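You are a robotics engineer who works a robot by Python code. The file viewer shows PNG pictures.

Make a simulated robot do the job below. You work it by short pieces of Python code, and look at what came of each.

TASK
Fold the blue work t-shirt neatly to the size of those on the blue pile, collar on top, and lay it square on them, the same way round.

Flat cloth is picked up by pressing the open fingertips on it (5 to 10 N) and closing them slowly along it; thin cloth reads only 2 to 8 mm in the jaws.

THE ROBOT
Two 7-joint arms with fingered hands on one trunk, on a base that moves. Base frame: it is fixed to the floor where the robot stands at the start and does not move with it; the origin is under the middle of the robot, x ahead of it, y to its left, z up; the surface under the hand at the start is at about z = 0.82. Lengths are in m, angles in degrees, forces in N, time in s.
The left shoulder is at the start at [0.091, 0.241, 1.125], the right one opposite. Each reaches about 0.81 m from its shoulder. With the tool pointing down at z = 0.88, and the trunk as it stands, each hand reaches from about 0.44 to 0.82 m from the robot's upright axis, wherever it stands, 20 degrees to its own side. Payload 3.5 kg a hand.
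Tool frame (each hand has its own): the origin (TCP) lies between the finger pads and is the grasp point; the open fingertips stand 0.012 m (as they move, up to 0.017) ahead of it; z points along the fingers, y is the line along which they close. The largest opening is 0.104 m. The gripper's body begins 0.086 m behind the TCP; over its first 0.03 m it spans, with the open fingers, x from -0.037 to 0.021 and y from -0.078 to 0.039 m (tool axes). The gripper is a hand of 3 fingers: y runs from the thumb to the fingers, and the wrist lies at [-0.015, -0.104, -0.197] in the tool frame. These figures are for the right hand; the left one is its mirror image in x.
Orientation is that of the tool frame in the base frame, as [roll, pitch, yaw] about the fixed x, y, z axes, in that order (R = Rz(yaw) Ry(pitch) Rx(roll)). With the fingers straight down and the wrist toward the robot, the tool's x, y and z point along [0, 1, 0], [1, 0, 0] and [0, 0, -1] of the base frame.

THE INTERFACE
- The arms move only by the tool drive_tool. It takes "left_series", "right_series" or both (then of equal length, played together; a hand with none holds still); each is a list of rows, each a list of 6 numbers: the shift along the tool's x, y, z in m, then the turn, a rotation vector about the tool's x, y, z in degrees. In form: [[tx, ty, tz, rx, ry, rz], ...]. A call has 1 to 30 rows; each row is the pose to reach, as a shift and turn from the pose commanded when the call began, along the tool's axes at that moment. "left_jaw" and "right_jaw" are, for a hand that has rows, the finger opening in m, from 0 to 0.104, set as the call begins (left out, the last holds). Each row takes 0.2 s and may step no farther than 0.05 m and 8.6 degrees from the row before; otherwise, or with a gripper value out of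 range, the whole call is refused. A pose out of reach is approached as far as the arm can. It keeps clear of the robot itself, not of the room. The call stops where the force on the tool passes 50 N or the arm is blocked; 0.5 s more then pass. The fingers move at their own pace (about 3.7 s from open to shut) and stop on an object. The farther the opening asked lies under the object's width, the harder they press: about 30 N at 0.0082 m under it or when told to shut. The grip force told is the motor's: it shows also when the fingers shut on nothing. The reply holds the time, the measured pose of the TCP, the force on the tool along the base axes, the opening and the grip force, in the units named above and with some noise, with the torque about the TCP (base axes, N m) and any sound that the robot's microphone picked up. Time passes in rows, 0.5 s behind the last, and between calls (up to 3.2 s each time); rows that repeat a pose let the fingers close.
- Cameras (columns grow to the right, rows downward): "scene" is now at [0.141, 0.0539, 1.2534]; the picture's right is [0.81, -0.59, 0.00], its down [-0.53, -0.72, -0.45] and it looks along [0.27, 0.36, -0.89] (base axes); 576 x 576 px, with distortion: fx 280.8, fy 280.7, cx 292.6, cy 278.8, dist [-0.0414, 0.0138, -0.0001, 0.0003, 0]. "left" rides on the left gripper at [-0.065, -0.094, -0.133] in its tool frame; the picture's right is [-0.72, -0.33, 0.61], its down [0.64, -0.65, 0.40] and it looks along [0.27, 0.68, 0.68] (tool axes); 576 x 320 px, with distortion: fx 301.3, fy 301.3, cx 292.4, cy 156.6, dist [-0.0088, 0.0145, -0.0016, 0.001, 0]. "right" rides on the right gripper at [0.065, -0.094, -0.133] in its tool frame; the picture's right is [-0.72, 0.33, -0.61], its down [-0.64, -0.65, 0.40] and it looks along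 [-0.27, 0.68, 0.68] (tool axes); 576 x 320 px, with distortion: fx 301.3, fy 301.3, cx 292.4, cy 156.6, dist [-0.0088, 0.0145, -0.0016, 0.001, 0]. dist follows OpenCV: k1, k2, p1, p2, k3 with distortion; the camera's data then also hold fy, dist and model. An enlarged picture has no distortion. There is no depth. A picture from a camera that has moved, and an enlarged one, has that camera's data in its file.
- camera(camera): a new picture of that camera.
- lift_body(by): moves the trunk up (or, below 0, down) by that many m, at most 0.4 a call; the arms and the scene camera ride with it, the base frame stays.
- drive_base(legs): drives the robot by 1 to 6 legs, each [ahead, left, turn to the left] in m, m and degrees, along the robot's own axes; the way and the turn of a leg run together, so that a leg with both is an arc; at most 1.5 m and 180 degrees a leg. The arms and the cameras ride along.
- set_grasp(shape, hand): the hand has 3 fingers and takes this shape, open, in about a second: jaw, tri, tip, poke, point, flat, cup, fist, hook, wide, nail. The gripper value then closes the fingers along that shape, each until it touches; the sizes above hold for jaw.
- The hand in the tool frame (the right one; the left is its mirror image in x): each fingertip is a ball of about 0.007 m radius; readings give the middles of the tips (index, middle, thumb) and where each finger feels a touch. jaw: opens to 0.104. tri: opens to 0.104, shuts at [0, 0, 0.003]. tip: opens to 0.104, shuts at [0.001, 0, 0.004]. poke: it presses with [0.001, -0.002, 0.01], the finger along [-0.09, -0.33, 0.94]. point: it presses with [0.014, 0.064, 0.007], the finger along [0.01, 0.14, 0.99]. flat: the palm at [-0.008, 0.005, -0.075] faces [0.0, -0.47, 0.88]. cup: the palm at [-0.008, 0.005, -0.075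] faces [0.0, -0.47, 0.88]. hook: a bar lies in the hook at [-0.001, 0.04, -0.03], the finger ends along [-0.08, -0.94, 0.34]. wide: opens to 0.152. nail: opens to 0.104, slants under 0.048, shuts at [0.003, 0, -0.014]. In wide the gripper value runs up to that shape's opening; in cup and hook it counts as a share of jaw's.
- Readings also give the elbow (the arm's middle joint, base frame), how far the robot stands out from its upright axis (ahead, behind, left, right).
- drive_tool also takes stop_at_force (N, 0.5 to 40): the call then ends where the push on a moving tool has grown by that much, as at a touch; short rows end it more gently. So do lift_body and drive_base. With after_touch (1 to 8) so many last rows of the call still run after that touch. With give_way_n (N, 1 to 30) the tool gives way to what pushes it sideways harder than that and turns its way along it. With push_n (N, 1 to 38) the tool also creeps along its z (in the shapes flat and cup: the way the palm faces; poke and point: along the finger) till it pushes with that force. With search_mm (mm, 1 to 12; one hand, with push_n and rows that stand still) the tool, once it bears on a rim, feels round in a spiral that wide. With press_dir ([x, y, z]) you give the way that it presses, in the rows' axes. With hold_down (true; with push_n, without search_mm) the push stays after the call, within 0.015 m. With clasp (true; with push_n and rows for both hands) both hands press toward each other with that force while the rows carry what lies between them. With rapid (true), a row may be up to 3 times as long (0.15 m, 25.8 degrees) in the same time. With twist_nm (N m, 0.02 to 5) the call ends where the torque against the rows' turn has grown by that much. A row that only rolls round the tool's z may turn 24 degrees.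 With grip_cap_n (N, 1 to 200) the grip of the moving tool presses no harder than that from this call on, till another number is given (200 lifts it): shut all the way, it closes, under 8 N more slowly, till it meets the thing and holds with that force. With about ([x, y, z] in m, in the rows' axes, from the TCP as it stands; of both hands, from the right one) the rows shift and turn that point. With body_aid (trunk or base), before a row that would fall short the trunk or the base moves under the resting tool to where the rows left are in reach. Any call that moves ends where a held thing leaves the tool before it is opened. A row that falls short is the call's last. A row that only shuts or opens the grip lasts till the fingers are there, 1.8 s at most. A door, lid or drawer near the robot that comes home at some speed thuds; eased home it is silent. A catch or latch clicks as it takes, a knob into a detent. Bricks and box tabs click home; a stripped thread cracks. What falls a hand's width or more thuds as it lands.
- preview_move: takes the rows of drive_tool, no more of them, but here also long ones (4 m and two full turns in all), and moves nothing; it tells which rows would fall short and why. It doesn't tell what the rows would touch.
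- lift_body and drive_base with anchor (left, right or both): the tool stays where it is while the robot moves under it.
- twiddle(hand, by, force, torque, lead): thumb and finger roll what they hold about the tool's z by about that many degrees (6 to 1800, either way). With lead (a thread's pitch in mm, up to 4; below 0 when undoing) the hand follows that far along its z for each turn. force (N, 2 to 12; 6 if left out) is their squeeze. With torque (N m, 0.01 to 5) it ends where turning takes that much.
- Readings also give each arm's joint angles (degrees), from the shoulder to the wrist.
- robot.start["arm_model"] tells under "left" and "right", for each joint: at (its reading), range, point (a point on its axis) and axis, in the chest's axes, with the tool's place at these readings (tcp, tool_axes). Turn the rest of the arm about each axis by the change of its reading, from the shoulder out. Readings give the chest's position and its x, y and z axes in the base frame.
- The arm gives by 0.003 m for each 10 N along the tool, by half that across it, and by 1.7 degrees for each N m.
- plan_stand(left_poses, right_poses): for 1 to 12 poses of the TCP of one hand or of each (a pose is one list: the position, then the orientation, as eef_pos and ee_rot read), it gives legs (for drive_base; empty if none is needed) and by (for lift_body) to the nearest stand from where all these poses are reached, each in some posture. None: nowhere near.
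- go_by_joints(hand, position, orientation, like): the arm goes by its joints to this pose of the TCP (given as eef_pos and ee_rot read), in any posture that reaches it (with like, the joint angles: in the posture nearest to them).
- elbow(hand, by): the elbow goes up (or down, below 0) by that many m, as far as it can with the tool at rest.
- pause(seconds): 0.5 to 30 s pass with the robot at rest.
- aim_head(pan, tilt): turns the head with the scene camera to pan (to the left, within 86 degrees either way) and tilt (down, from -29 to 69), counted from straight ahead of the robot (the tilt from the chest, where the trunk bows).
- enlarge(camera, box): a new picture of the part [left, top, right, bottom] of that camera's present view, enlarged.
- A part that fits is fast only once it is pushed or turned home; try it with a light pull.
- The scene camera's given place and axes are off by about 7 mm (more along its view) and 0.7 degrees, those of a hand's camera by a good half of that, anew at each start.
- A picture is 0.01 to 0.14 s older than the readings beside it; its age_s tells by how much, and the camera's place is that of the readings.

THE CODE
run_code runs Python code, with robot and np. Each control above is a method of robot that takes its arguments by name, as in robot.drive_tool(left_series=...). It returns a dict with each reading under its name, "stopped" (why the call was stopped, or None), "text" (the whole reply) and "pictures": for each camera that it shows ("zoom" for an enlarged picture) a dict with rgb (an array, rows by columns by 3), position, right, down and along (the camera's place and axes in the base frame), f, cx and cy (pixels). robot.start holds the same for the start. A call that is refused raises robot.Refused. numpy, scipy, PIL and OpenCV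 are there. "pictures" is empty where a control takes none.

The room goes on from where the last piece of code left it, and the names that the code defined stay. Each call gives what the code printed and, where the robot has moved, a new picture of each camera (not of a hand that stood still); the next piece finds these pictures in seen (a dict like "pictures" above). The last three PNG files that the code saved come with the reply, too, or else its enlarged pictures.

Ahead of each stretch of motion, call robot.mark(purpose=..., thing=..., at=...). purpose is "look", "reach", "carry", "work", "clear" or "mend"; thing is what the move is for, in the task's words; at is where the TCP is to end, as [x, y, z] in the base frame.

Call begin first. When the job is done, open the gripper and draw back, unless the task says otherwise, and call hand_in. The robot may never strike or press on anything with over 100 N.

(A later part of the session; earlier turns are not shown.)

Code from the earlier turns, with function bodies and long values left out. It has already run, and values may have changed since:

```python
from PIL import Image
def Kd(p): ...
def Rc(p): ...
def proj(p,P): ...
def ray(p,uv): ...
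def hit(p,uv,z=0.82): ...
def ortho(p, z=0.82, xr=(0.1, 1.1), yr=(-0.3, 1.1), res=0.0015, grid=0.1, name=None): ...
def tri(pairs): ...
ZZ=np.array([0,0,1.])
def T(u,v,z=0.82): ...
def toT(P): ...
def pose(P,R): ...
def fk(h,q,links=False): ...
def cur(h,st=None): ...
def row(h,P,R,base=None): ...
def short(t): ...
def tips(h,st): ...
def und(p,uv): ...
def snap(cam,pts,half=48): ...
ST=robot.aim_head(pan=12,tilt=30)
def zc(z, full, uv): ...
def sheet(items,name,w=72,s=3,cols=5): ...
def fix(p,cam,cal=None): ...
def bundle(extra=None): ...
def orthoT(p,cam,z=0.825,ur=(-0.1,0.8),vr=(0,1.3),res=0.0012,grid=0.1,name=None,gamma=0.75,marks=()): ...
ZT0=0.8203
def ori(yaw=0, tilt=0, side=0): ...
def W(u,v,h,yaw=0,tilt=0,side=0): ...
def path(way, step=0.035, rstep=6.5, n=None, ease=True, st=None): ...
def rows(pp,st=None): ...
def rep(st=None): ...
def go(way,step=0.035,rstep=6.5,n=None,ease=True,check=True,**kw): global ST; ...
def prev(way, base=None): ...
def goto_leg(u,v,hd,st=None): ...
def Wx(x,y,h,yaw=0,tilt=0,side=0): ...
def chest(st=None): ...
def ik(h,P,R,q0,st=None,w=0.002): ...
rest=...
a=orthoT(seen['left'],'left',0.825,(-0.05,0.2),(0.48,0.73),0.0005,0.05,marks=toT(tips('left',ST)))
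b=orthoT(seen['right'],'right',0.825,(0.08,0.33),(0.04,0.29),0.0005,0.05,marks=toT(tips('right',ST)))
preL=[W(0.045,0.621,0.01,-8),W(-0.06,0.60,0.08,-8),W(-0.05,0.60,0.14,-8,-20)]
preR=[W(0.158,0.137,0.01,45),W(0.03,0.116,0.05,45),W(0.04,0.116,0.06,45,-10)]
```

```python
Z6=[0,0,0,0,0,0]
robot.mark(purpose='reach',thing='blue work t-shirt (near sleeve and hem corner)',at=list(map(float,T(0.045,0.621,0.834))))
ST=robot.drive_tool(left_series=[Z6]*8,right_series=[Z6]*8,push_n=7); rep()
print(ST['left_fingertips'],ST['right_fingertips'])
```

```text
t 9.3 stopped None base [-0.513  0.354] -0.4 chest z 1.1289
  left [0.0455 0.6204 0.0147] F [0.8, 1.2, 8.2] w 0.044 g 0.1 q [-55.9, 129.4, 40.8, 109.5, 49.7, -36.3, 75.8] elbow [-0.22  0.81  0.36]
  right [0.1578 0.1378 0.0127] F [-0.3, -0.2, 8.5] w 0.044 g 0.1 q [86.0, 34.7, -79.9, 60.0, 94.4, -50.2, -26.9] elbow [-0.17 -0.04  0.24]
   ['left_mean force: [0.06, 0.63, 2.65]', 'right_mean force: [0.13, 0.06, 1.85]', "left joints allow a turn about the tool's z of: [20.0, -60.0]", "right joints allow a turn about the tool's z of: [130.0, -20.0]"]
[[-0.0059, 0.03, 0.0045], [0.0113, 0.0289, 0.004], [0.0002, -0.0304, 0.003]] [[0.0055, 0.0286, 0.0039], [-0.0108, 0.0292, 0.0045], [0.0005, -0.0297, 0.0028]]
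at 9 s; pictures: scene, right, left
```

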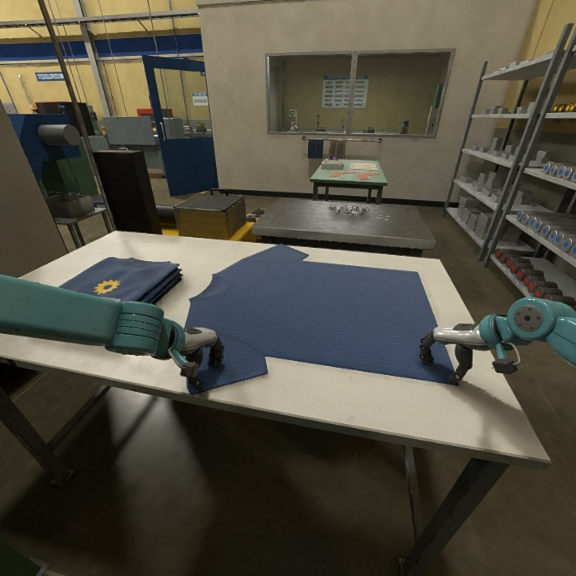

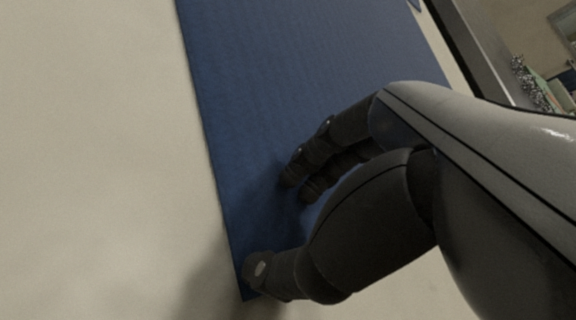

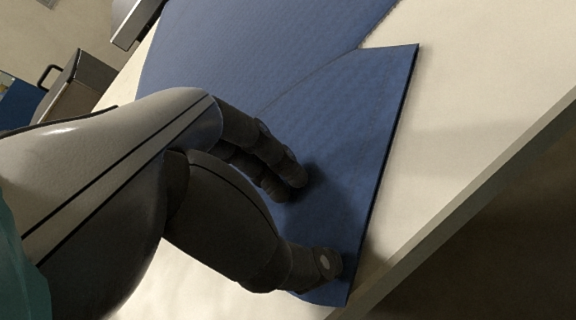

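```python
print(ST['left_torque'],ST['right_torque'])
robot.mark(purpose='work',thing='blue work t-shirt (pinch the near side)',at=list(map(float,T(0.045,0.621,0.834))))
ST=robot.drive_tool(left_series=[Z6]*9,right_series=[Z6]*9,push_n=7,left_jaw=0.0,right_jaw=0.0); rep()
print(ST['left_fingertips'],ST['right_fingertips'])
a=robot.enlarge(camera='left',box=[220,140,420,320])['pictures']['zoom']
b=robot.enlarge(camera='right',box=[180,140,380,320])['pictures']['zoom']
def bright(im,g=0.6): return np.clip((im/255.)**g*255,0,255).astype(np.uint8)
Image.fromarray(bright(np.hstack([a['rgb'],b['rgb']]))).save('a.png')
```

```text
[-0.02, 0.14, 0.0] [-0.02, 0.09, 0.04]
t 13.4 stopped None base [-0.513  0.354] -0.4 chest z 1.1288
  left [0.0447 0.6197 0.0149] F [0.5, 0.0, 6.7] w 0.0 g 29.6 q [-55.8, 129.3, 40.8, 109.8, 49.7, -36.3, 75.9] elbow [-0.22  0.81  0.36]
  right [0.1583 0.1378 0.013 ] F [-1.4, 1.0, 6.9] w 0.0 g 29.9 q [86.0, 34.5, -79.7, 59.8, 94.6, -50.4, -27.1] elbow [-0.17 -0.04  0.24]
   ['left_mean force: [0.38, -0.18, 6.54]', 'right_mean force: [-0.94, 1.01, 6.87]', "left joints allow a turn about the tool's z of: [20.0, -60.0]", "right joints allow a turn about the tool's z of: [130.0, -20.0]"]
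[[-0.0063, 0.0044, 0.0051], [0.0106, 0.0026, 0.0038], [-0.0001, -0.0074, 0.0027]] [[0.0067, 0.001, 0.0046], [-0.0094, 0.0042, 0.0041], [-0.0004, -0.0081, 0.0047]]
at 13 s; pictures: scene, right, left, a.png
```

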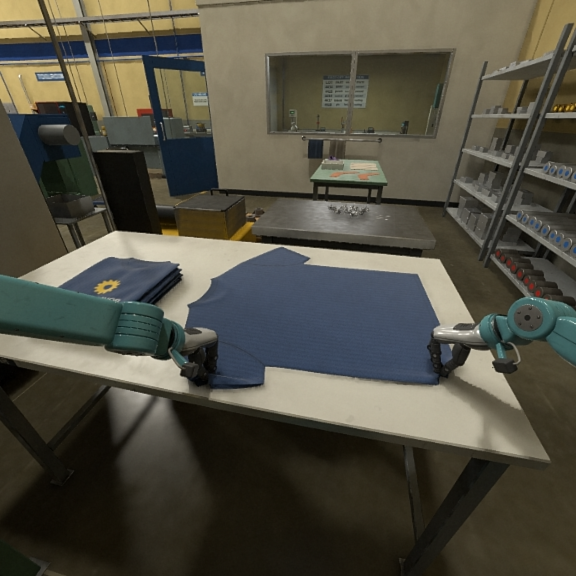

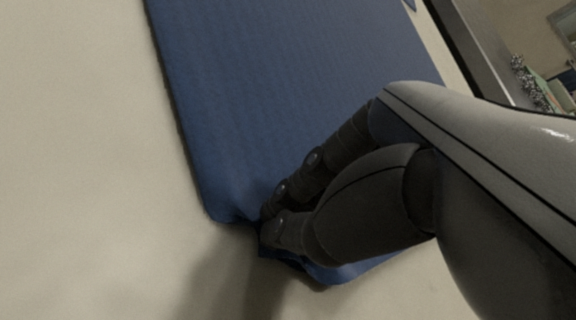

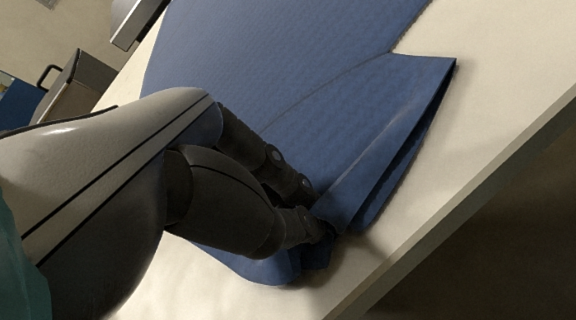

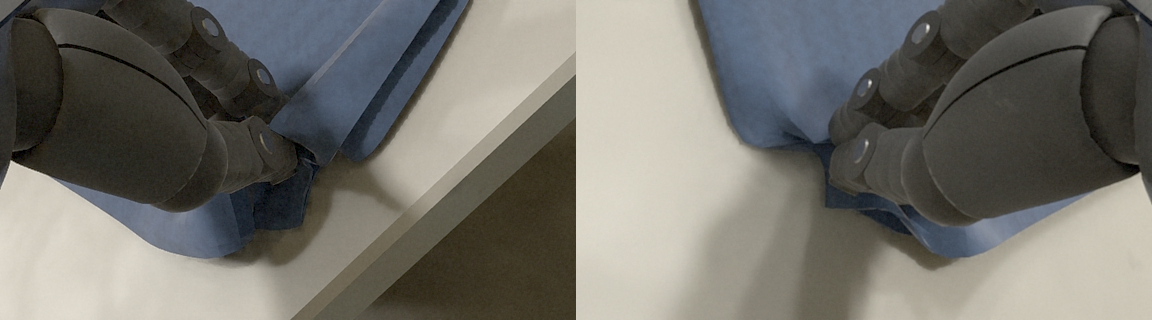

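```python
robot.mark(purpose='work',thing='blue work t-shirt (draw it near, lift the near side)',at=list(map(float,T(-0.055,0.60,0.89))))
go({'left':[W(0.03,0.617,0.035,-8),W(-0.058,0.598,0.07,-8,-3)],
    'right':[W(0.142,0.135,0.03,45),W(0.048,0.116,0.05,45,-3)]},step=0.02)
def look(ur=(-0.15,0.8),vr=(-0.05,0.95),z=0.825,res=0.001,name='a.png',marks=(),grid=0.1):
    p=robot.camera(camera='scene')['pictures']['scene']
    c=proj(fix(p,'scene'),[T(a,b,z) for a in ur for b in vr]); c=np.clip(c,0,576)
    l,t=c.min(0); r,b=c.max(0); s=min(max(r-l,b-t,96),576); l=np.clip((l+r-s)/2,0,576-s); t=np.clip((t+b-s)/2,0,576-s)
    zz=robot.enlarge(camera='scene',box=[int(l),int(t),int(l+s),int(t+s)])['pictures']['zoom']
    orthoT(zz,'scene',z,ur,vr,res,grid,name,marks=marks); return zz
zz=look()
```

```text
t 15.7 stopped None base [-0.513  0.354] -0.4 chest z 1.1288
  left [-0.0583  0.5988  0.066 ] F [1.0, 0.6, 0.3] w 0.0 g 30.5 q [-40.9, 119.7, 37.7, 134.8, 53.1, -51.6, 78.8] elbow [-0.28  0.85  0.39]
  right [0.0473 0.1152 0.0457] F [0.3, 0.7, -0.4] w 0.0 g 30.1 q [87.9, 55.8, -82.0, 95.6, 88.5, -53.7, -7.5] elbow [-0.24 -0.12  0.26]
   ["left joints allow a turn about the tool's z of: [30.0, -100.0]", "right joints allow a turn about the tool's z of: [200.0, -100.0]"]
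at 16 s; pictures: scene, right, left, a.png
```

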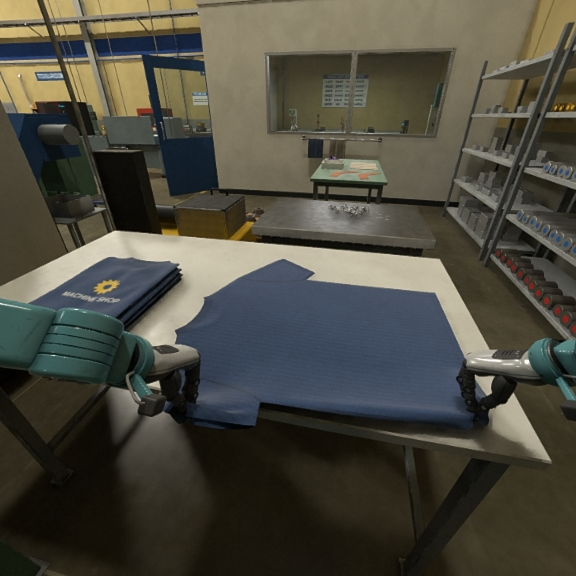

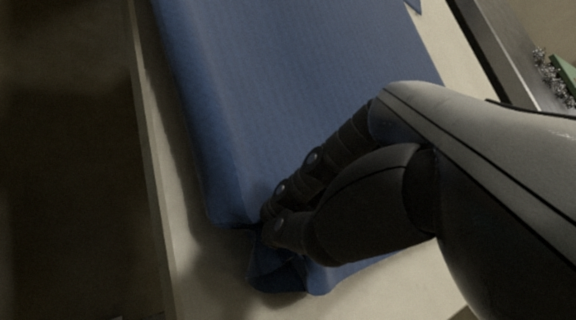

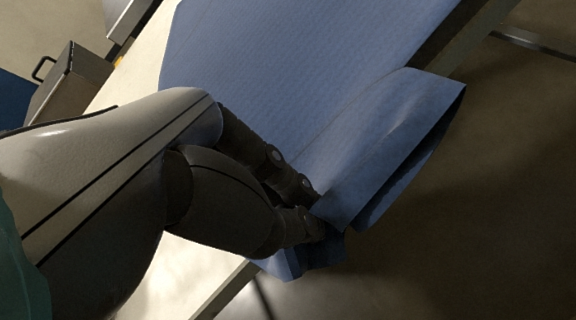

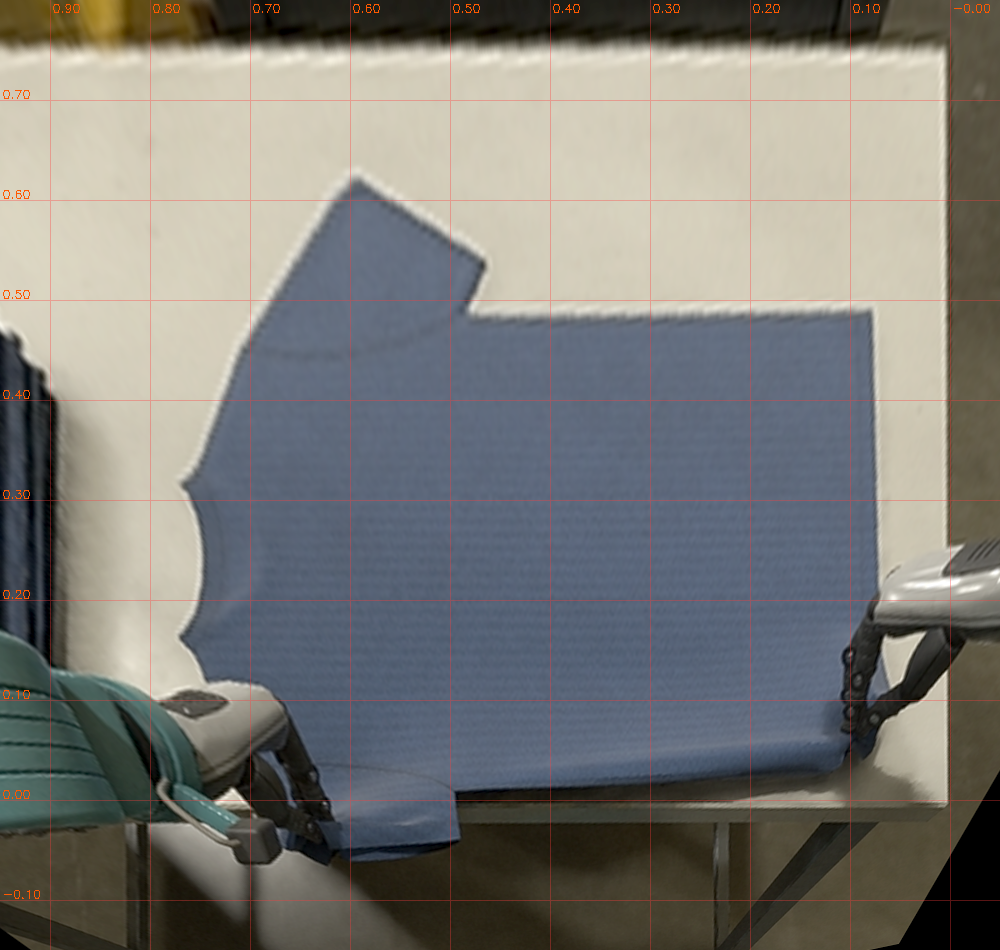

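```python
topL=[W(-0.02,0.592,0.115,-8,-10),W(0.04,0.587,0.15,-8,-18),W(0.10,0.583,0.16,-8,-25)]
topR=[W(0.062,0.118,0.056,45,-10),W(0.08,0.12,0.063,45,-18),W(0.102,0.122,0.066,45,-25)]
dnL=[W(0.17,0.581,0.145,-8,-33),W(0.235,0.581,0.09,-8,-42),W(0.263,0.581,0.028,-8,-48)]
dnR=[W(0.128,0.122,0.06,45,-33),W(0.15,0.121,0.045,45,-42),W(0.162,0.12,0.028,45,-48)]
prev({'left':topL,'right':topR})
for b in ((-0.30,0.30,0),(-0.27,0.30,0),(-0.24,0.30,0),(-0.27,0.24,0),(-0.24,0.24,0)):
    print(b,end=' '); prev({'left':topL[2:]+dnL,'right':topR[2:]+dnR},base=b)
```

```text
['every row is in reach']
(-0.3, 0.3, 0) ['left hand would fall short: row 4 (row 4: joint 1, 2 at its end (1 is at the shoulder); short by 0.039 m and 4.0 degrees; another posture of the arm reaches the last pose; with body_aid the robot looks for a place from which the rows are in reach)']
(-0.27, 0.3, 0) ['left hand would fall short: row 4 (row 4: joint 1, 2 at its end (1 is at the shoulder); short by 0.011 m and 1.0 degrees; another posture of the arm reaches the last pose; with body_aid the robot looks for a place from which the rows are in reach)']
(-0.24, 0.3, 0) ['every row is in reach']
(-0.27, 0.24, 0) ['every row is in reach']
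(-0.24, 0.24, 0) ['every row is in reach']
at 16 s; pictures: scene
```

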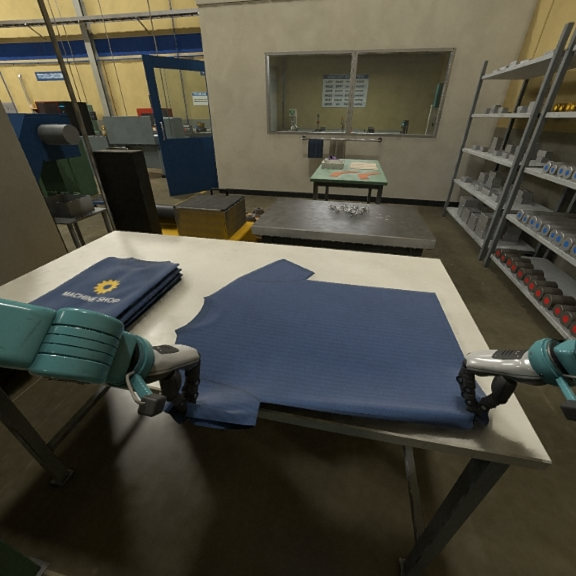

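```python
robot.mark(purpose='work',thing='blue work t-shirt (fold the near side in)',at=list(map(float,T(0.263,0.581,0.848))))
ok=go({'left':topL,'right':topR},step=0.022)
if ok:
    ST=robot.drive_base(legs=[goto_leg(-0.245,0.25,0)],anchor='both'); rep()
```

```text
t 19.2 stopped None base [-0.513  0.354] -0.4 chest z 1.1278
  left [0.1009 0.5833 0.1593] F [0.0, 1.4, 0.3] w 0.0 g 29.7 q [-64.3, 146.5, 79.2, 65.9, 99.7, -79.5, 25.3] elbow [-0.16  0.74  0.36]
  right [0.1019 0.122  0.0662] F [0.2, -0.6, -0.5] w 0.0 g 29.7 q [94.5, 28.9, -80.1, 45.3, 104.7, -81.0, -26.0] elbow [-0.15 -0.01  0.27]
   ["left joints allow a turn about the tool's z of: [20.0, 0.0]", "right joints allow a turn about the tool's z of: [110.0, -10.0]"]
t 25.8 stopped None base [-0.251  0.251] -0.1 chest z 1.1287
  left [0.0999 0.5843 0.1599] F [0.3, 1.4, -0.2] w 0.0 g 30.9 q [-47.1, 92.8, 75.5, 132.8, 97.6, -89.6, 39.4] elbow [-0.12  0.79  0.32]
  right [0.1011 0.1227 0.066 ] F [0.5, -0.6, -0.8] w 0.0 g 30.2 q [91.9, 56.8, -86.8, 132.5, 86.9, -64.8, 35.2] elbow [ 0.03 -0.22  0.27]
at 26 s; pictures: scene, right, left
```

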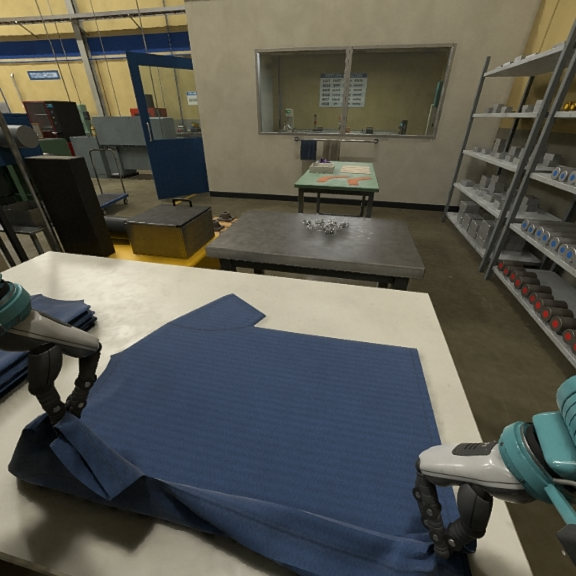

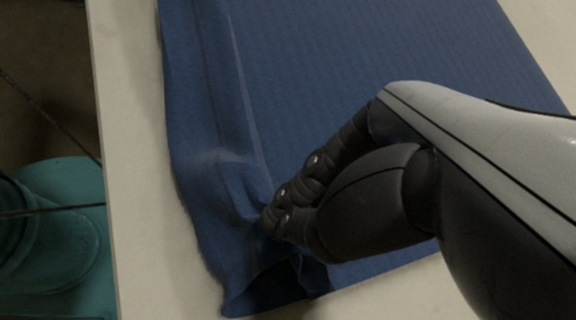

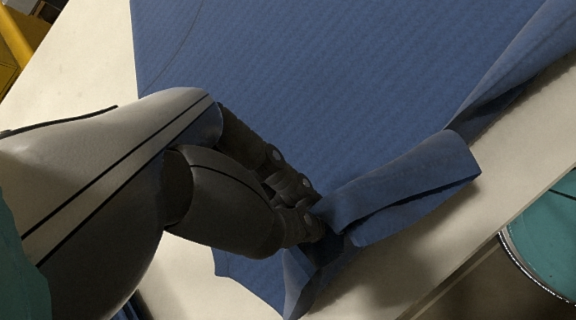

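```python
dnL=[W(0.17,0.582,0.145,-8,-34),W(0.235,0.582,0.09,-8,-44),W(0.263,0.582,0.03,-8,-50)]
dnR=[W(0.128,0.122,0.06,45,-36),W(0.15,0.121,0.046,45,-46),W(0.162,0.12,0.03,45,-54)]
ok=go({'left':dnL,'right':dnR},step=0.022)
if ok:
    ST=robot.aim_head(pan=15,tilt=50)
    zz=look(ur=(-0.05,0.7),vr=(-0.05,0.9))
```

```text
t 29.3 stopped None base [-0.251  0.251] -0.1 chest z 1.1297
  left [0.2632 0.582  0.0301] F [-0.8, 2.0, 0.3] w 0.0 g 30.4 q [-66.9, 141.9, 49.6, 63.6, 123.5, -77.0, 8.2] elbow [0.09 0.66 0.34]
  right [0.1621 0.1197 0.0304] F [0.5, -0.8, 0.2] w 0.0 g 30.1 q [85.5, 39.6, -86.9, 89.2, 113.5, -79.8, 11.8] elbow [ 0.09 -0.16  0.24]
   ["left joints allow a turn about the tool's z of: [20.0, -30.0]", "right joints allow a turn about the tool's z of: [140.0, -80.0]"]
at 31 s; pictures: scene, right, left, a.png
```

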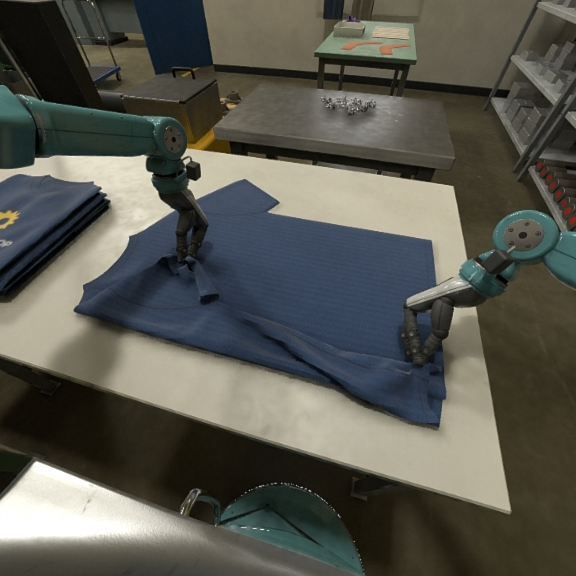

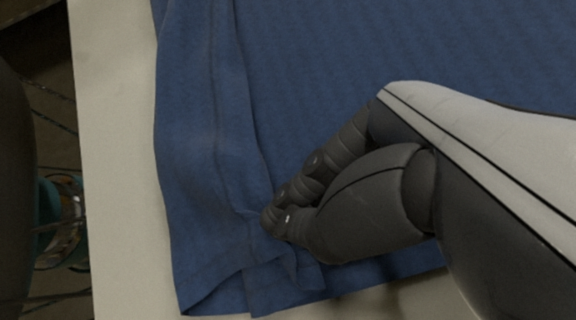

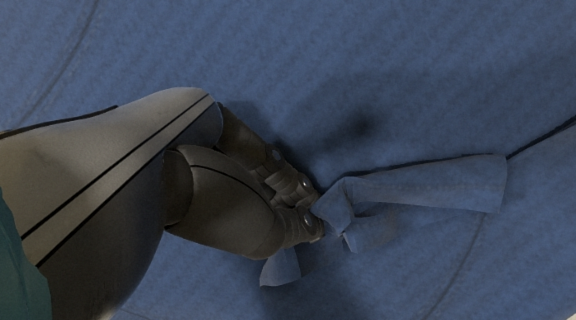

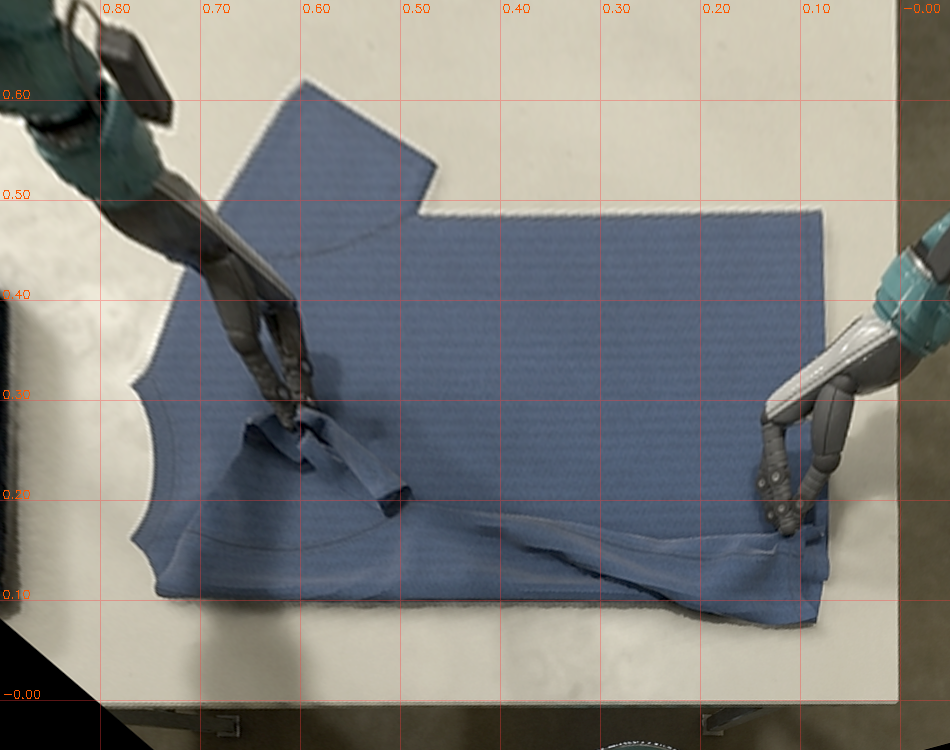

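```python
a=robot.enlarge(camera='scene',box=[350,320,470,440])['pictures']['zoom']
b=robot.enlarge(camera='scene',box=[140,220,260,340])['pictures']['zoom']
c=robot.enlarge(camera='right',box=[130,140,400,320])['pictures']['zoom']
d=robot.enlarge(camera='scene',box=[210,260,400,450])['pictures']['zoom']
Image.fromarray(bright(np.hstack([a['rgb'],b['rgb']]),0.55)).save('a.png')
Image.fromarray(bright(c['rgb'],0.55)).resize((1152,640),Image.LANCZOS).save('b.png')
Image.fromarray(bright(d['rgb'],0.55)).save('c.png')
```

```text
at 31 s; pictures: a.png, b.png, c.png
```

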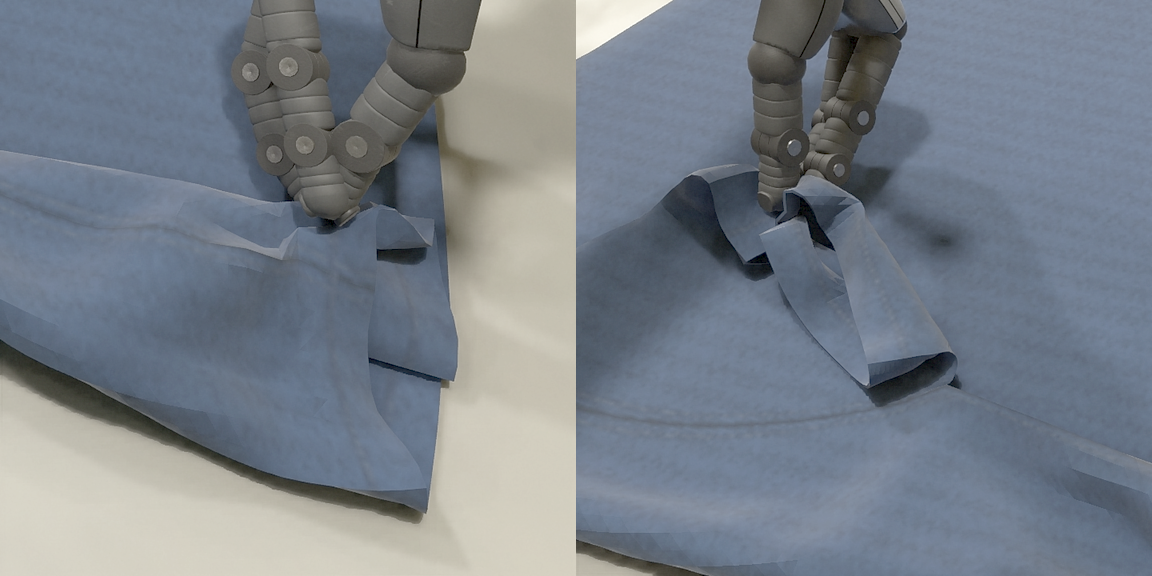

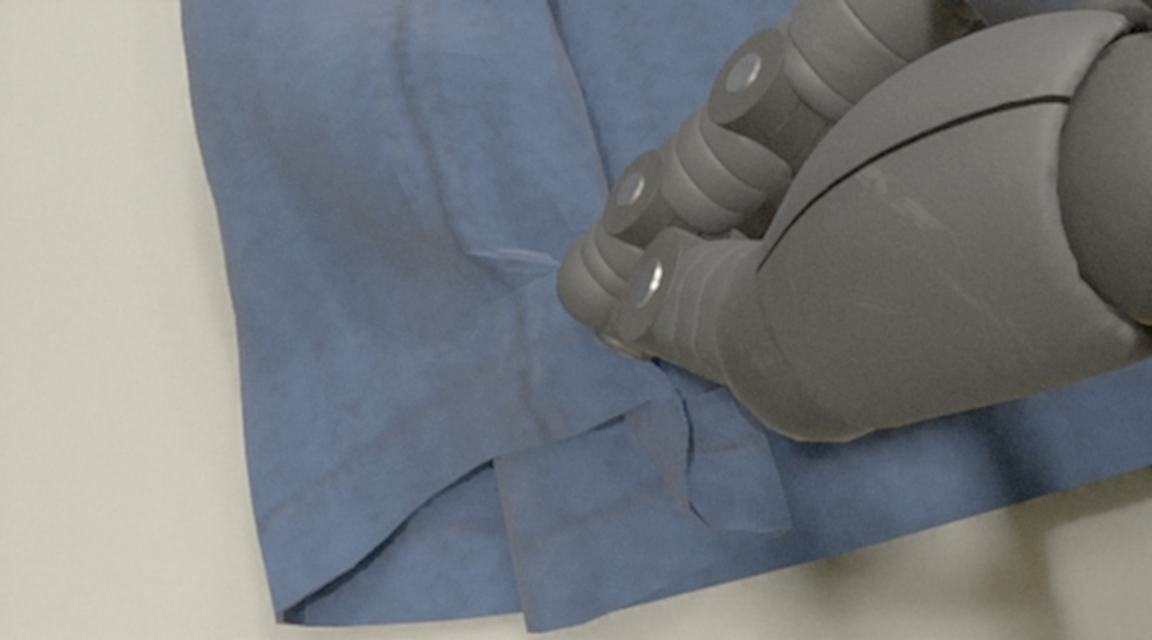

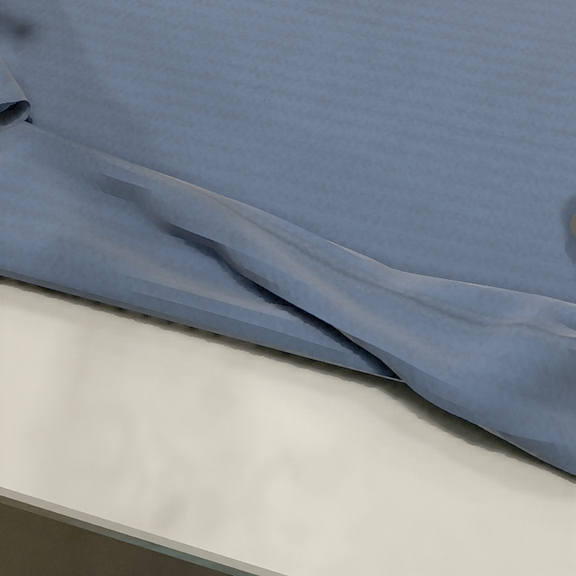

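```python
robot.mark(purpose='work',thing='blue work t-shirt (fold the near side in)',at=list(map(float,T(0.212,0.11,0.845))))
ok=go({'right':[W(0.19,0.113,0.033,45,-54),W(0.212,0.108,0.024,45,-54)]},step=0.014)
zz=look(ur=(-0.05,0.7),vr=(-0.05,0.9))
```

```text
t 32.3 stopped None base [-0.251  0.251] -0.1 chest z 1.1297
  left [0.2631 0.5821 0.0304] F [-0.9, 2.2, 0.5] w 0.0 g 30.2 q [-66.8, 141.9, 49.6, 63.8, 123.4, -77.0, 8.2] elbow [0.09 0.66 0.34]
  right [0.212  0.1081 0.0239] F [0.0, -0.1, 0.5] w 0.0 g 30.1 q [85.7, 32.5, -85.5, 71.1, 114.4, -86.1, 2.1] elbow [ 0.1  -0.13  0.23]
   ["right joints allow a turn about the tool's z of: [120.0, -50.0]"]
at 32 s; pictures: scene, right, a.png
```

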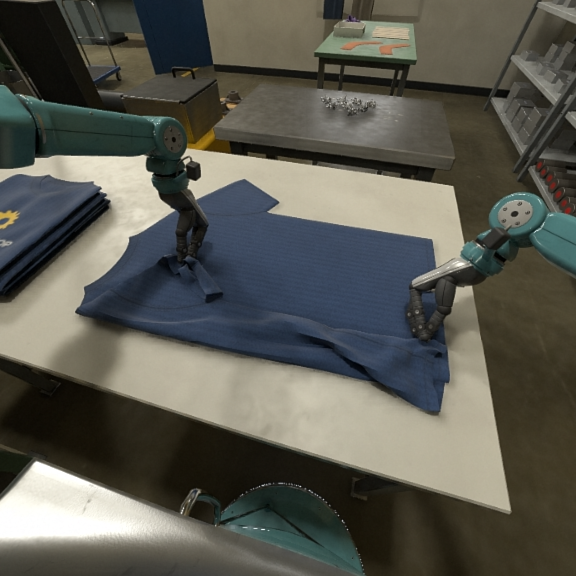

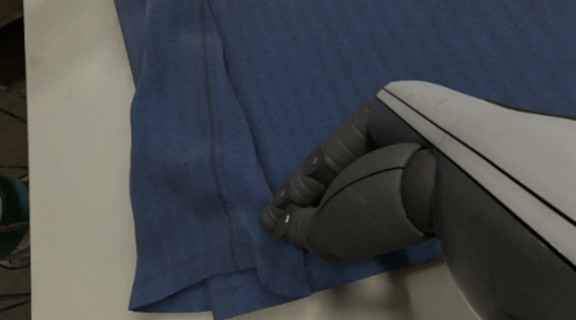

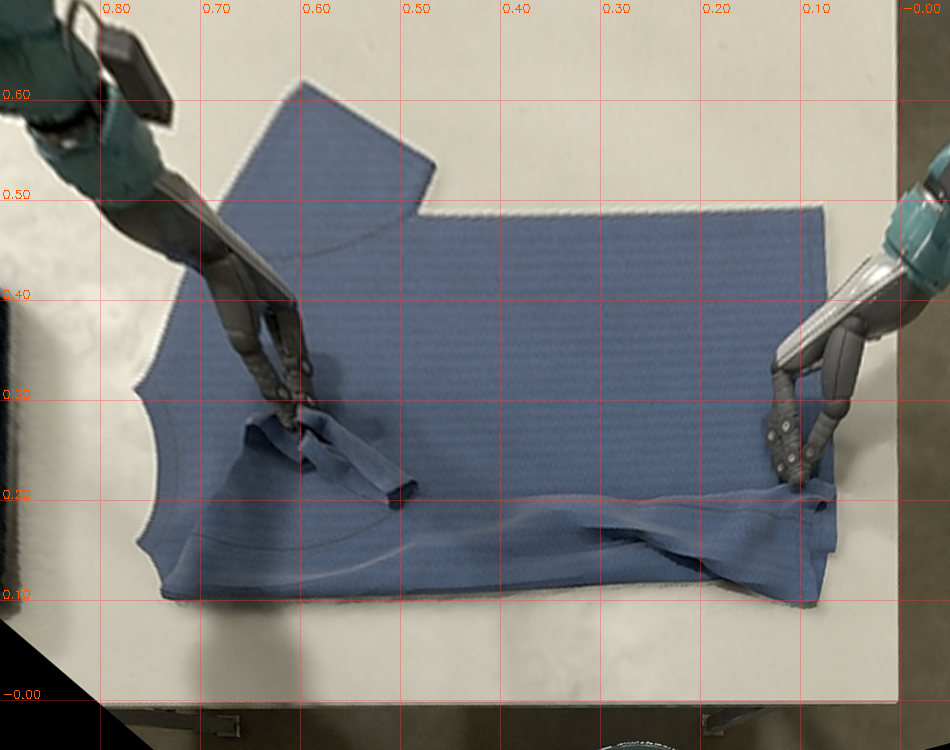

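```python
robot.mark(purpose='clear',thing='blue work t-shirt (near side)',at=list(map(float,T(0.29,0.585,0.94))))
pp=path({'left':[W(0.275,0.582,0.05,-8,-44),W(0.30,0.59,0.12,-4,-22)],'right':[W(0.226,0.108,0.046,45,-48),W(0.27,0.11,0.12,30,-22)]},step=0.028)
for h in pp:
    p0,r0=cur(h); pp[h]=[(p0+ZZ*0.001*i,r0) for i in range(1,5)]+pp[h]
r=rows(pp); t=robot.preview_move(**r)['text']; print(t[:300])
if 'fall short' not in t:
    ST=robot.drive_tool(**r,left_jaw=0.04,right_jaw=0.04); rep()
    zz=look(ur=(-0.05,0.7),vr=(-0.05,0.9))
```

```text
every row is in reach
left fingertips at the last pose, as now bent (base frame): [[0.478, 0.451, 0.933], [0.475, 0.468, 0.935], [0.467, 0.457, 0.939]]
right fingertips at the last pose, as now bent (base frame): [[0.506, -0.019, 0.941], [0.522, -0.026, 0.932], [0.513, -0.025, 0.938]]
t 35.2 stopped None base [-0.251  0.251] -0.1 chest z 1.1295
  left [0.3001 0.5897 0.1189] F [0.4, 1.3, -0.2] w 0.0418 g 0.1 q [-45.1, 128.9, 46.5, 89.5, 105.9, -60.9, 26.0] elbow [0.03 0.71 0.4 ]
  right [0.2703 0.1099 0.1196] F [-0.2, 0.1, -1.0] w 0.0412 g 0.0 q [103.1, 41.9, -87.1, 97.5, 92.8, -73.3, 29.3] elbow [ 0.09 -0.17  0.31]
   ["left joints allow a turn about the tool's z of: [80.0, -80.0]", "right joints allow a turn about the tool's z of: [140.0, -100.0]"]
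at 35 s; pictures: scene, right, left, a.png
```

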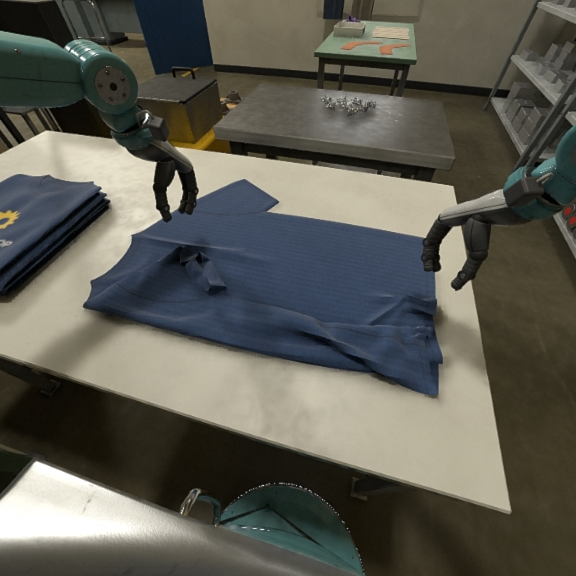

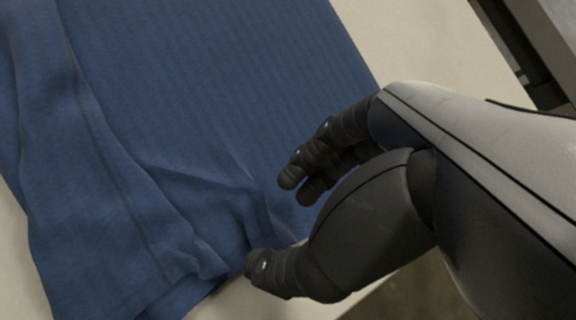

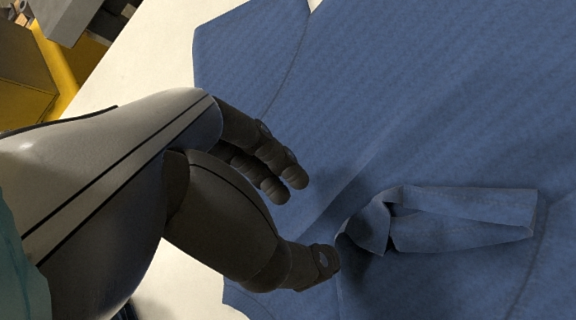

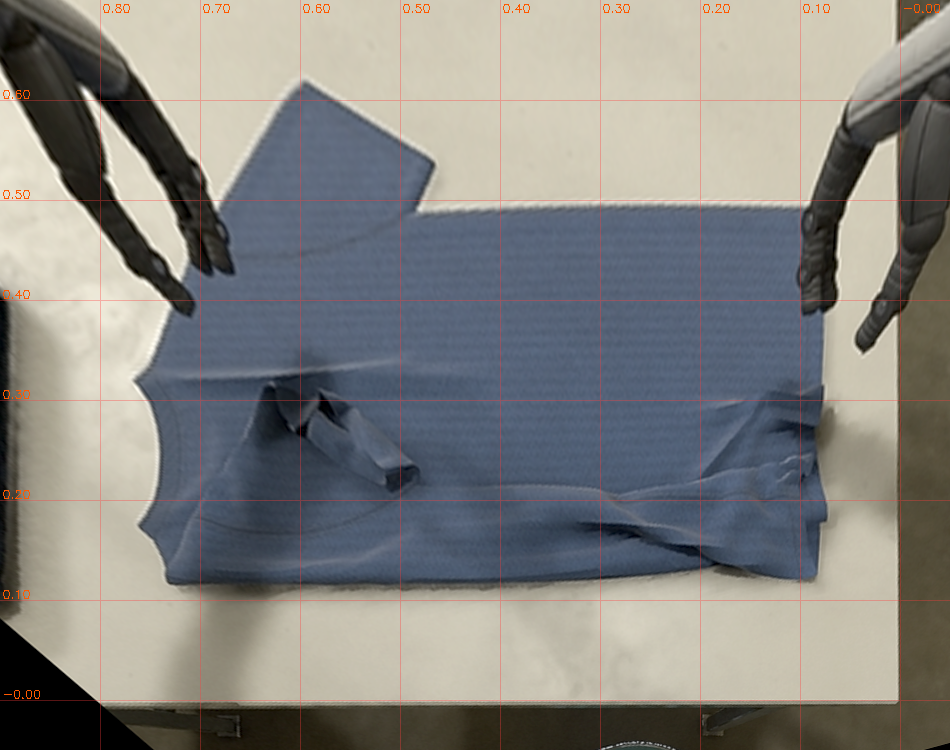

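```python
a=robot.enlarge(camera='scene',box=[350,280,470,400])['pictures']['zoom']
b=robot.enlarge(camera='scene',box=[140,220,250,330])['pictures']['zoom']
c=robot.enlarge(camera='left',box=[300,140,570,290])['pictures']['zoom']
d=robot.enlarge(camera='right',box=[20,130,330,320])['pictures']['zoom']
Image.fromarray(bright(np.hstack([a['rgb'],b['rgb']]),0.55)).save('a.png')
Image.fromarray(bright(c['rgb'],0.55)).resize((1152,640),Image.LANCZOS).save('b.png')
Image.fromarray(bright(d['rgb'],0.55)).resize((1152,640),Image.LANCZOS).save('c.png')
Zs,Zl=b,c
```

```text
at 35 s; pictures: a.png, b.png, c.png
```

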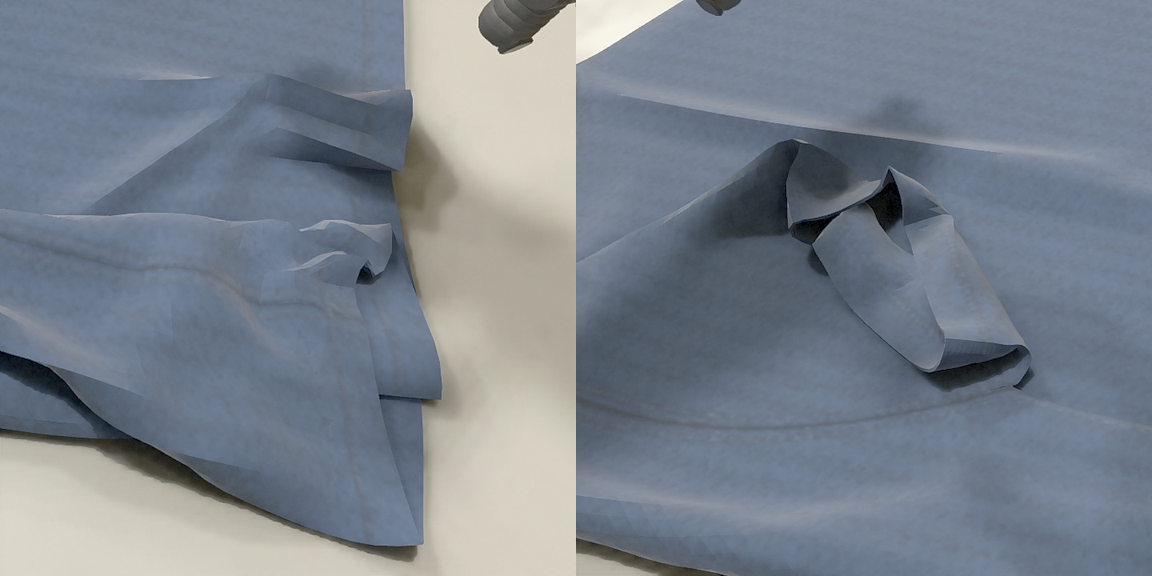

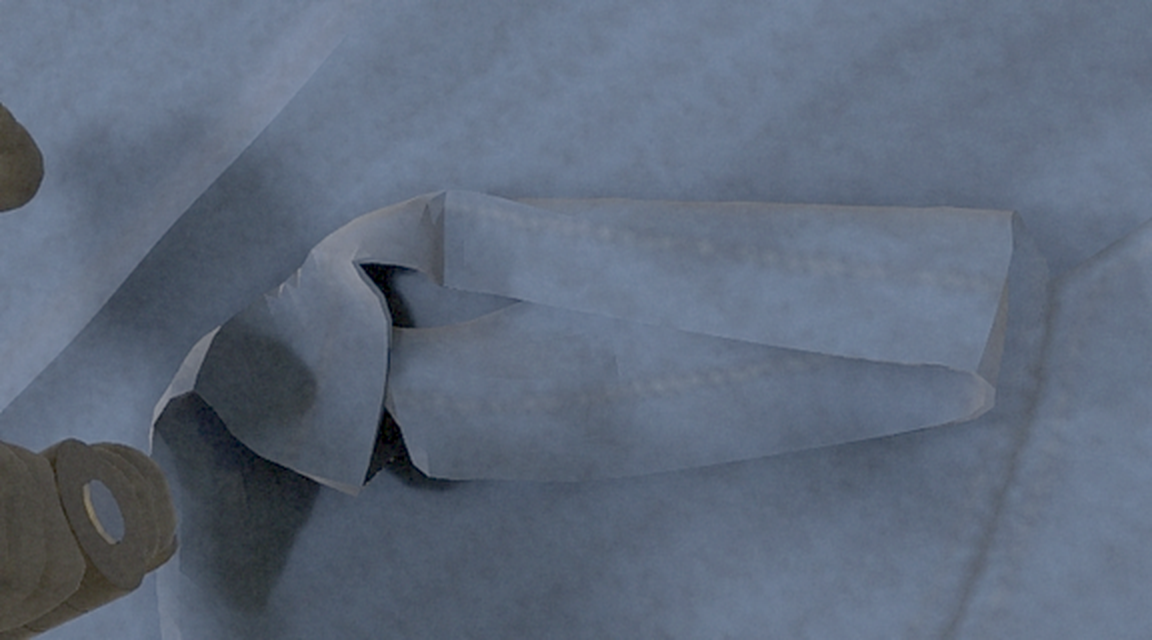

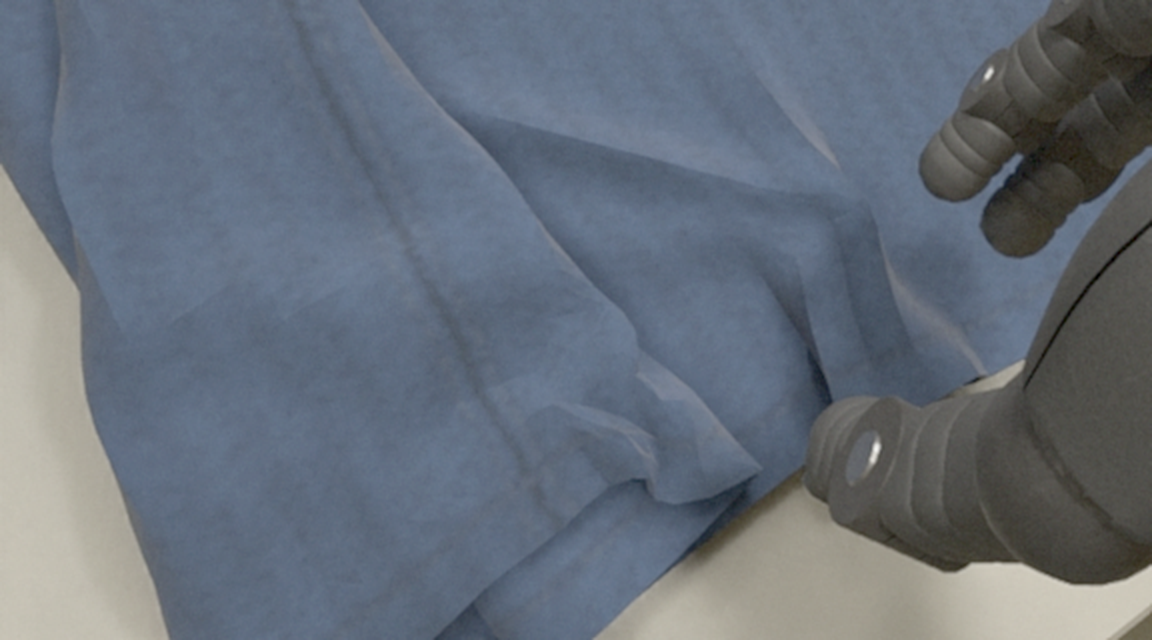

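```python
def tri2(pairs):
    X_,e=tri([(fix(p,c),uv) for c,p,uv in pairs]); return np.round(toT(X_)[0]-[0,0,ZT0],3),e
for nm,a,b in [('tip',(214,228),(360,490)),('lowcorner',(359,370),(985,385)),('peak1',(219,140),(155,420)),('peak2',(312,167),(355,263)),('lowfold',(452,348),(1012,212)),('mid',(326,222),(440,287)),('midfold',(374,214),(445,192)),('under',(237,248),(428,478)),('armpit',(440,388),(1055,285))]:
    print(nm,tri2([('scene',Zs,a),('left',Zl,np.array(b)/2)]))
```

```text
tip (array([0.255, 0.591, 0.022]), [0.0008, 0.0008])
lowcorner (array([0.207, 0.502, 0.021]), [0.0031, 0.0031])
peak1 (array([0.29 , 0.608, 0.033]), [0.0024, 0.0024])
peak2 (array([0.286, 0.561, 0.034]), [0.0005, 0.0005])
lowfold (array([0.226, 0.476, 0.019]), [0.0003, 0.0003])
mid (array([0.274, 0.553, 0.016]), [0.0004, 0.0004])
midfold (array([0.288, 0.54 , 0.011]), [0.0003, 0.0003])
under (array([0.249, 0.579, 0.019]), [0.0001, 0.0001])
armpit (array([0.213, 0.478, 0.009]), [0.0005, 0.0005])
at 35 s; pictures: none, as the robot has not moved
```

```python
qn=np.array(ST['left_joint angles'])
for q0 in ([60,45,-40,105,40,-90,-20],[85,45,-60,105,60,-70,-10],[110,50,-85,105,70,-60,0]):
    q=np.array(q0,float)
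    for w_ in (W(0.2,0.56,0.10,56),W(0.205,0.557,0.025,56),W(0.355,0.53,0.025,56)):
        q,e,el=ik('left',*w_,q); print(q,e,el)
        if abs(w_[0][2]-ZT0-0.1)<1e-6:
            c,A=chest(); tr=np.array([toT(c+A@fk('left',qn+(q-qn)*s)[0])[0]-[0,0,ZT0] for s in np.linspace(0,1,9)]); print(np.round(tr,2).tolist())
    print()
prev({'left':[W(0.205,0.557,0.06,56),W(0.205,0.557,0.025,56),W(0.355,0.53,0.025,56)]})
prev({'left':[W(0.205,0.557,0.06,40),W(0.205,0.557,0.025,40),W(0.355,0.53,0.025,40)]})
for b in ((-0.17,0.25,-8),(-0.17,0.2,-15),(-0.16,0.2,-22)):
    print(b,end=' '); prev({'left':[W(0.45,0.595,0.08,10),W(0.59,0.595,0.014,10)]},base=b)
```

```text
[  92.5   59.7  -81.8  132.8   55.9 -115.   120.7] 0.0 [0.02 0.74 0.28]
[[0.3, 0.59, 0.12], [0.25, 0.69, 0.14], [0.19, 0.74, 0.13], [0.15, 0.76, 0.1], [0.13, 0.74, 0.07], [0.13, 0.69, 0.05], [0.15, 0.64, 0.04], [0.17, 0.59, 0.06], [0.2, 0.56, 0.1]]
[  84.2   57.9  -88.7  129.    44.6 -107.7  124.1] 0.0 [0.02 0.73 0.25]
[ 89.   37.9 -87.6  90.3  45.2 -97.  108.2] 0.0 [0.09 0.65 0.25]

[  92.5   59.7  -81.9  132.8   55.9 -115.   120.7] 0.0 [0.02 0.74 0.28]
[[0.3, 0.59, 0.12], [0.25, 0.69, 0.14], [0.19, 0.74, 0.13], [0.15, 0.76, 0.1], [0.13, 0.74, 0.07], [0.13, 0.69, 0.05], [0.15, 0.64, 0.04], [0.17, 0.59, 0.06], [0.2, 0.56, 0.1]]
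[  84.3   57.9  -88.8  129.    44.6 -107.7  124.1] 0.0 [0.02 0.73 0.25]
[ 89.1  37.9 -87.7  90.3  45.2 -96.9 108.2] 0.0 [0.09 0.65 0.25]

[  97.    59.9  -86.9  132.8   57.3 -113.   122.2] 0.0 [0.02 0.74 0.29]
[[0.3, 0.59, 0.12], [0.25, 0.69, 0.14], [0.19, 0.74, 0.13], [0.15, 0.76, 0.1], [0.13, 0.73, 0.07], [0.13, 0.69, 0.05], [0.15, 0.63, 0.04], [0.18, 0.59, 0.06], [0.2, 0.56, 0.1]]
[  88.6   57.9  -93.7  129.    46.1 -105.9  125.8] 0.0 [0.02 0.73 0.26]
[ 91.9  37.9 -91.8  90.3  47.6 -95.2 109.9] 0.0 [0.1  0.66 0.26]

['left hand would fall short: row 3 (row 3: joint 1, 2 at its end (1 is at the shoulder); short by 0.007 m and 0.0 degrees; another posture of the arm reaches the last pose; with body_aid the robot looks for a place from which the rows are in reach)']
['every row is in reach']
(-0.17, 0.25, -8) ['every row is in reach']
(-0.17, 0.2, -15) ['every row is in reach']
(-0.16, 0.2, -22) ['every row is in reach']
at 35 s; pictures: scene
```

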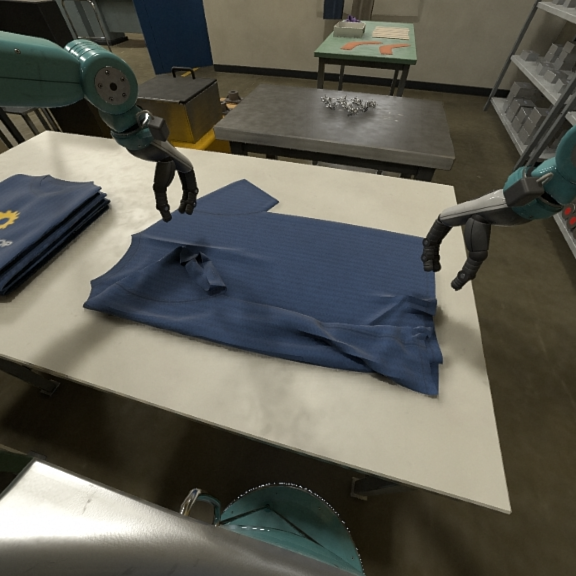

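```python
robot.mark(purpose='mend',thing='blue work t-shirt (turn the rolled cuff flat)',at=list(map(float,T(0.345,0.535,0.845))))
ok=go({'left':[W(0.215,0.565,0.085,30,-5),W(0.198,0.559,0.04,44),W(0.208,0.557,0.0255,45),W(0.27,0.548,0.0245,45),W(0.345,0.535,0.0245,45),W(0.375,0.537,0.06,40)]},step=0.02,rstep=7.5,left_jaw=0.06)
zz=look(ur=(-0.05,0.7),vr=(-0.05,0.9))
b=robot.enlarge(camera='scene',box=[140,200,270,330])['pictures']['zoom']; Image.fromarray(bright(b['rgb'],0.55)).save('b.png')
```

```text
t 40.1 stopped None base [-0.251  0.251] -0.1 chest z 1.1296
  left [0.3757 0.5376 0.0604] F [0.2, 0.0, -0.3] w 0.058 g 0.1 q [-56.8, 146.4, 47.3, 91.9, 68.2, -65.0, 106.3] elbow [0.09 0.64 0.38]
  right [0.2701 0.1099 0.1197] F [0.2, 0.0, -0.8] w 0.0412 g 0.0 q [103.1, 41.9, -87.1, 97.5, 92.9, -73.3, 29.2] elbow [ 0.09 -0.17  0.31]
   ["left joints allow a turn about the tool's z of: [50.0, -10.0]"]
at 40 s; pictures: scene, left, a.png, b.png
```

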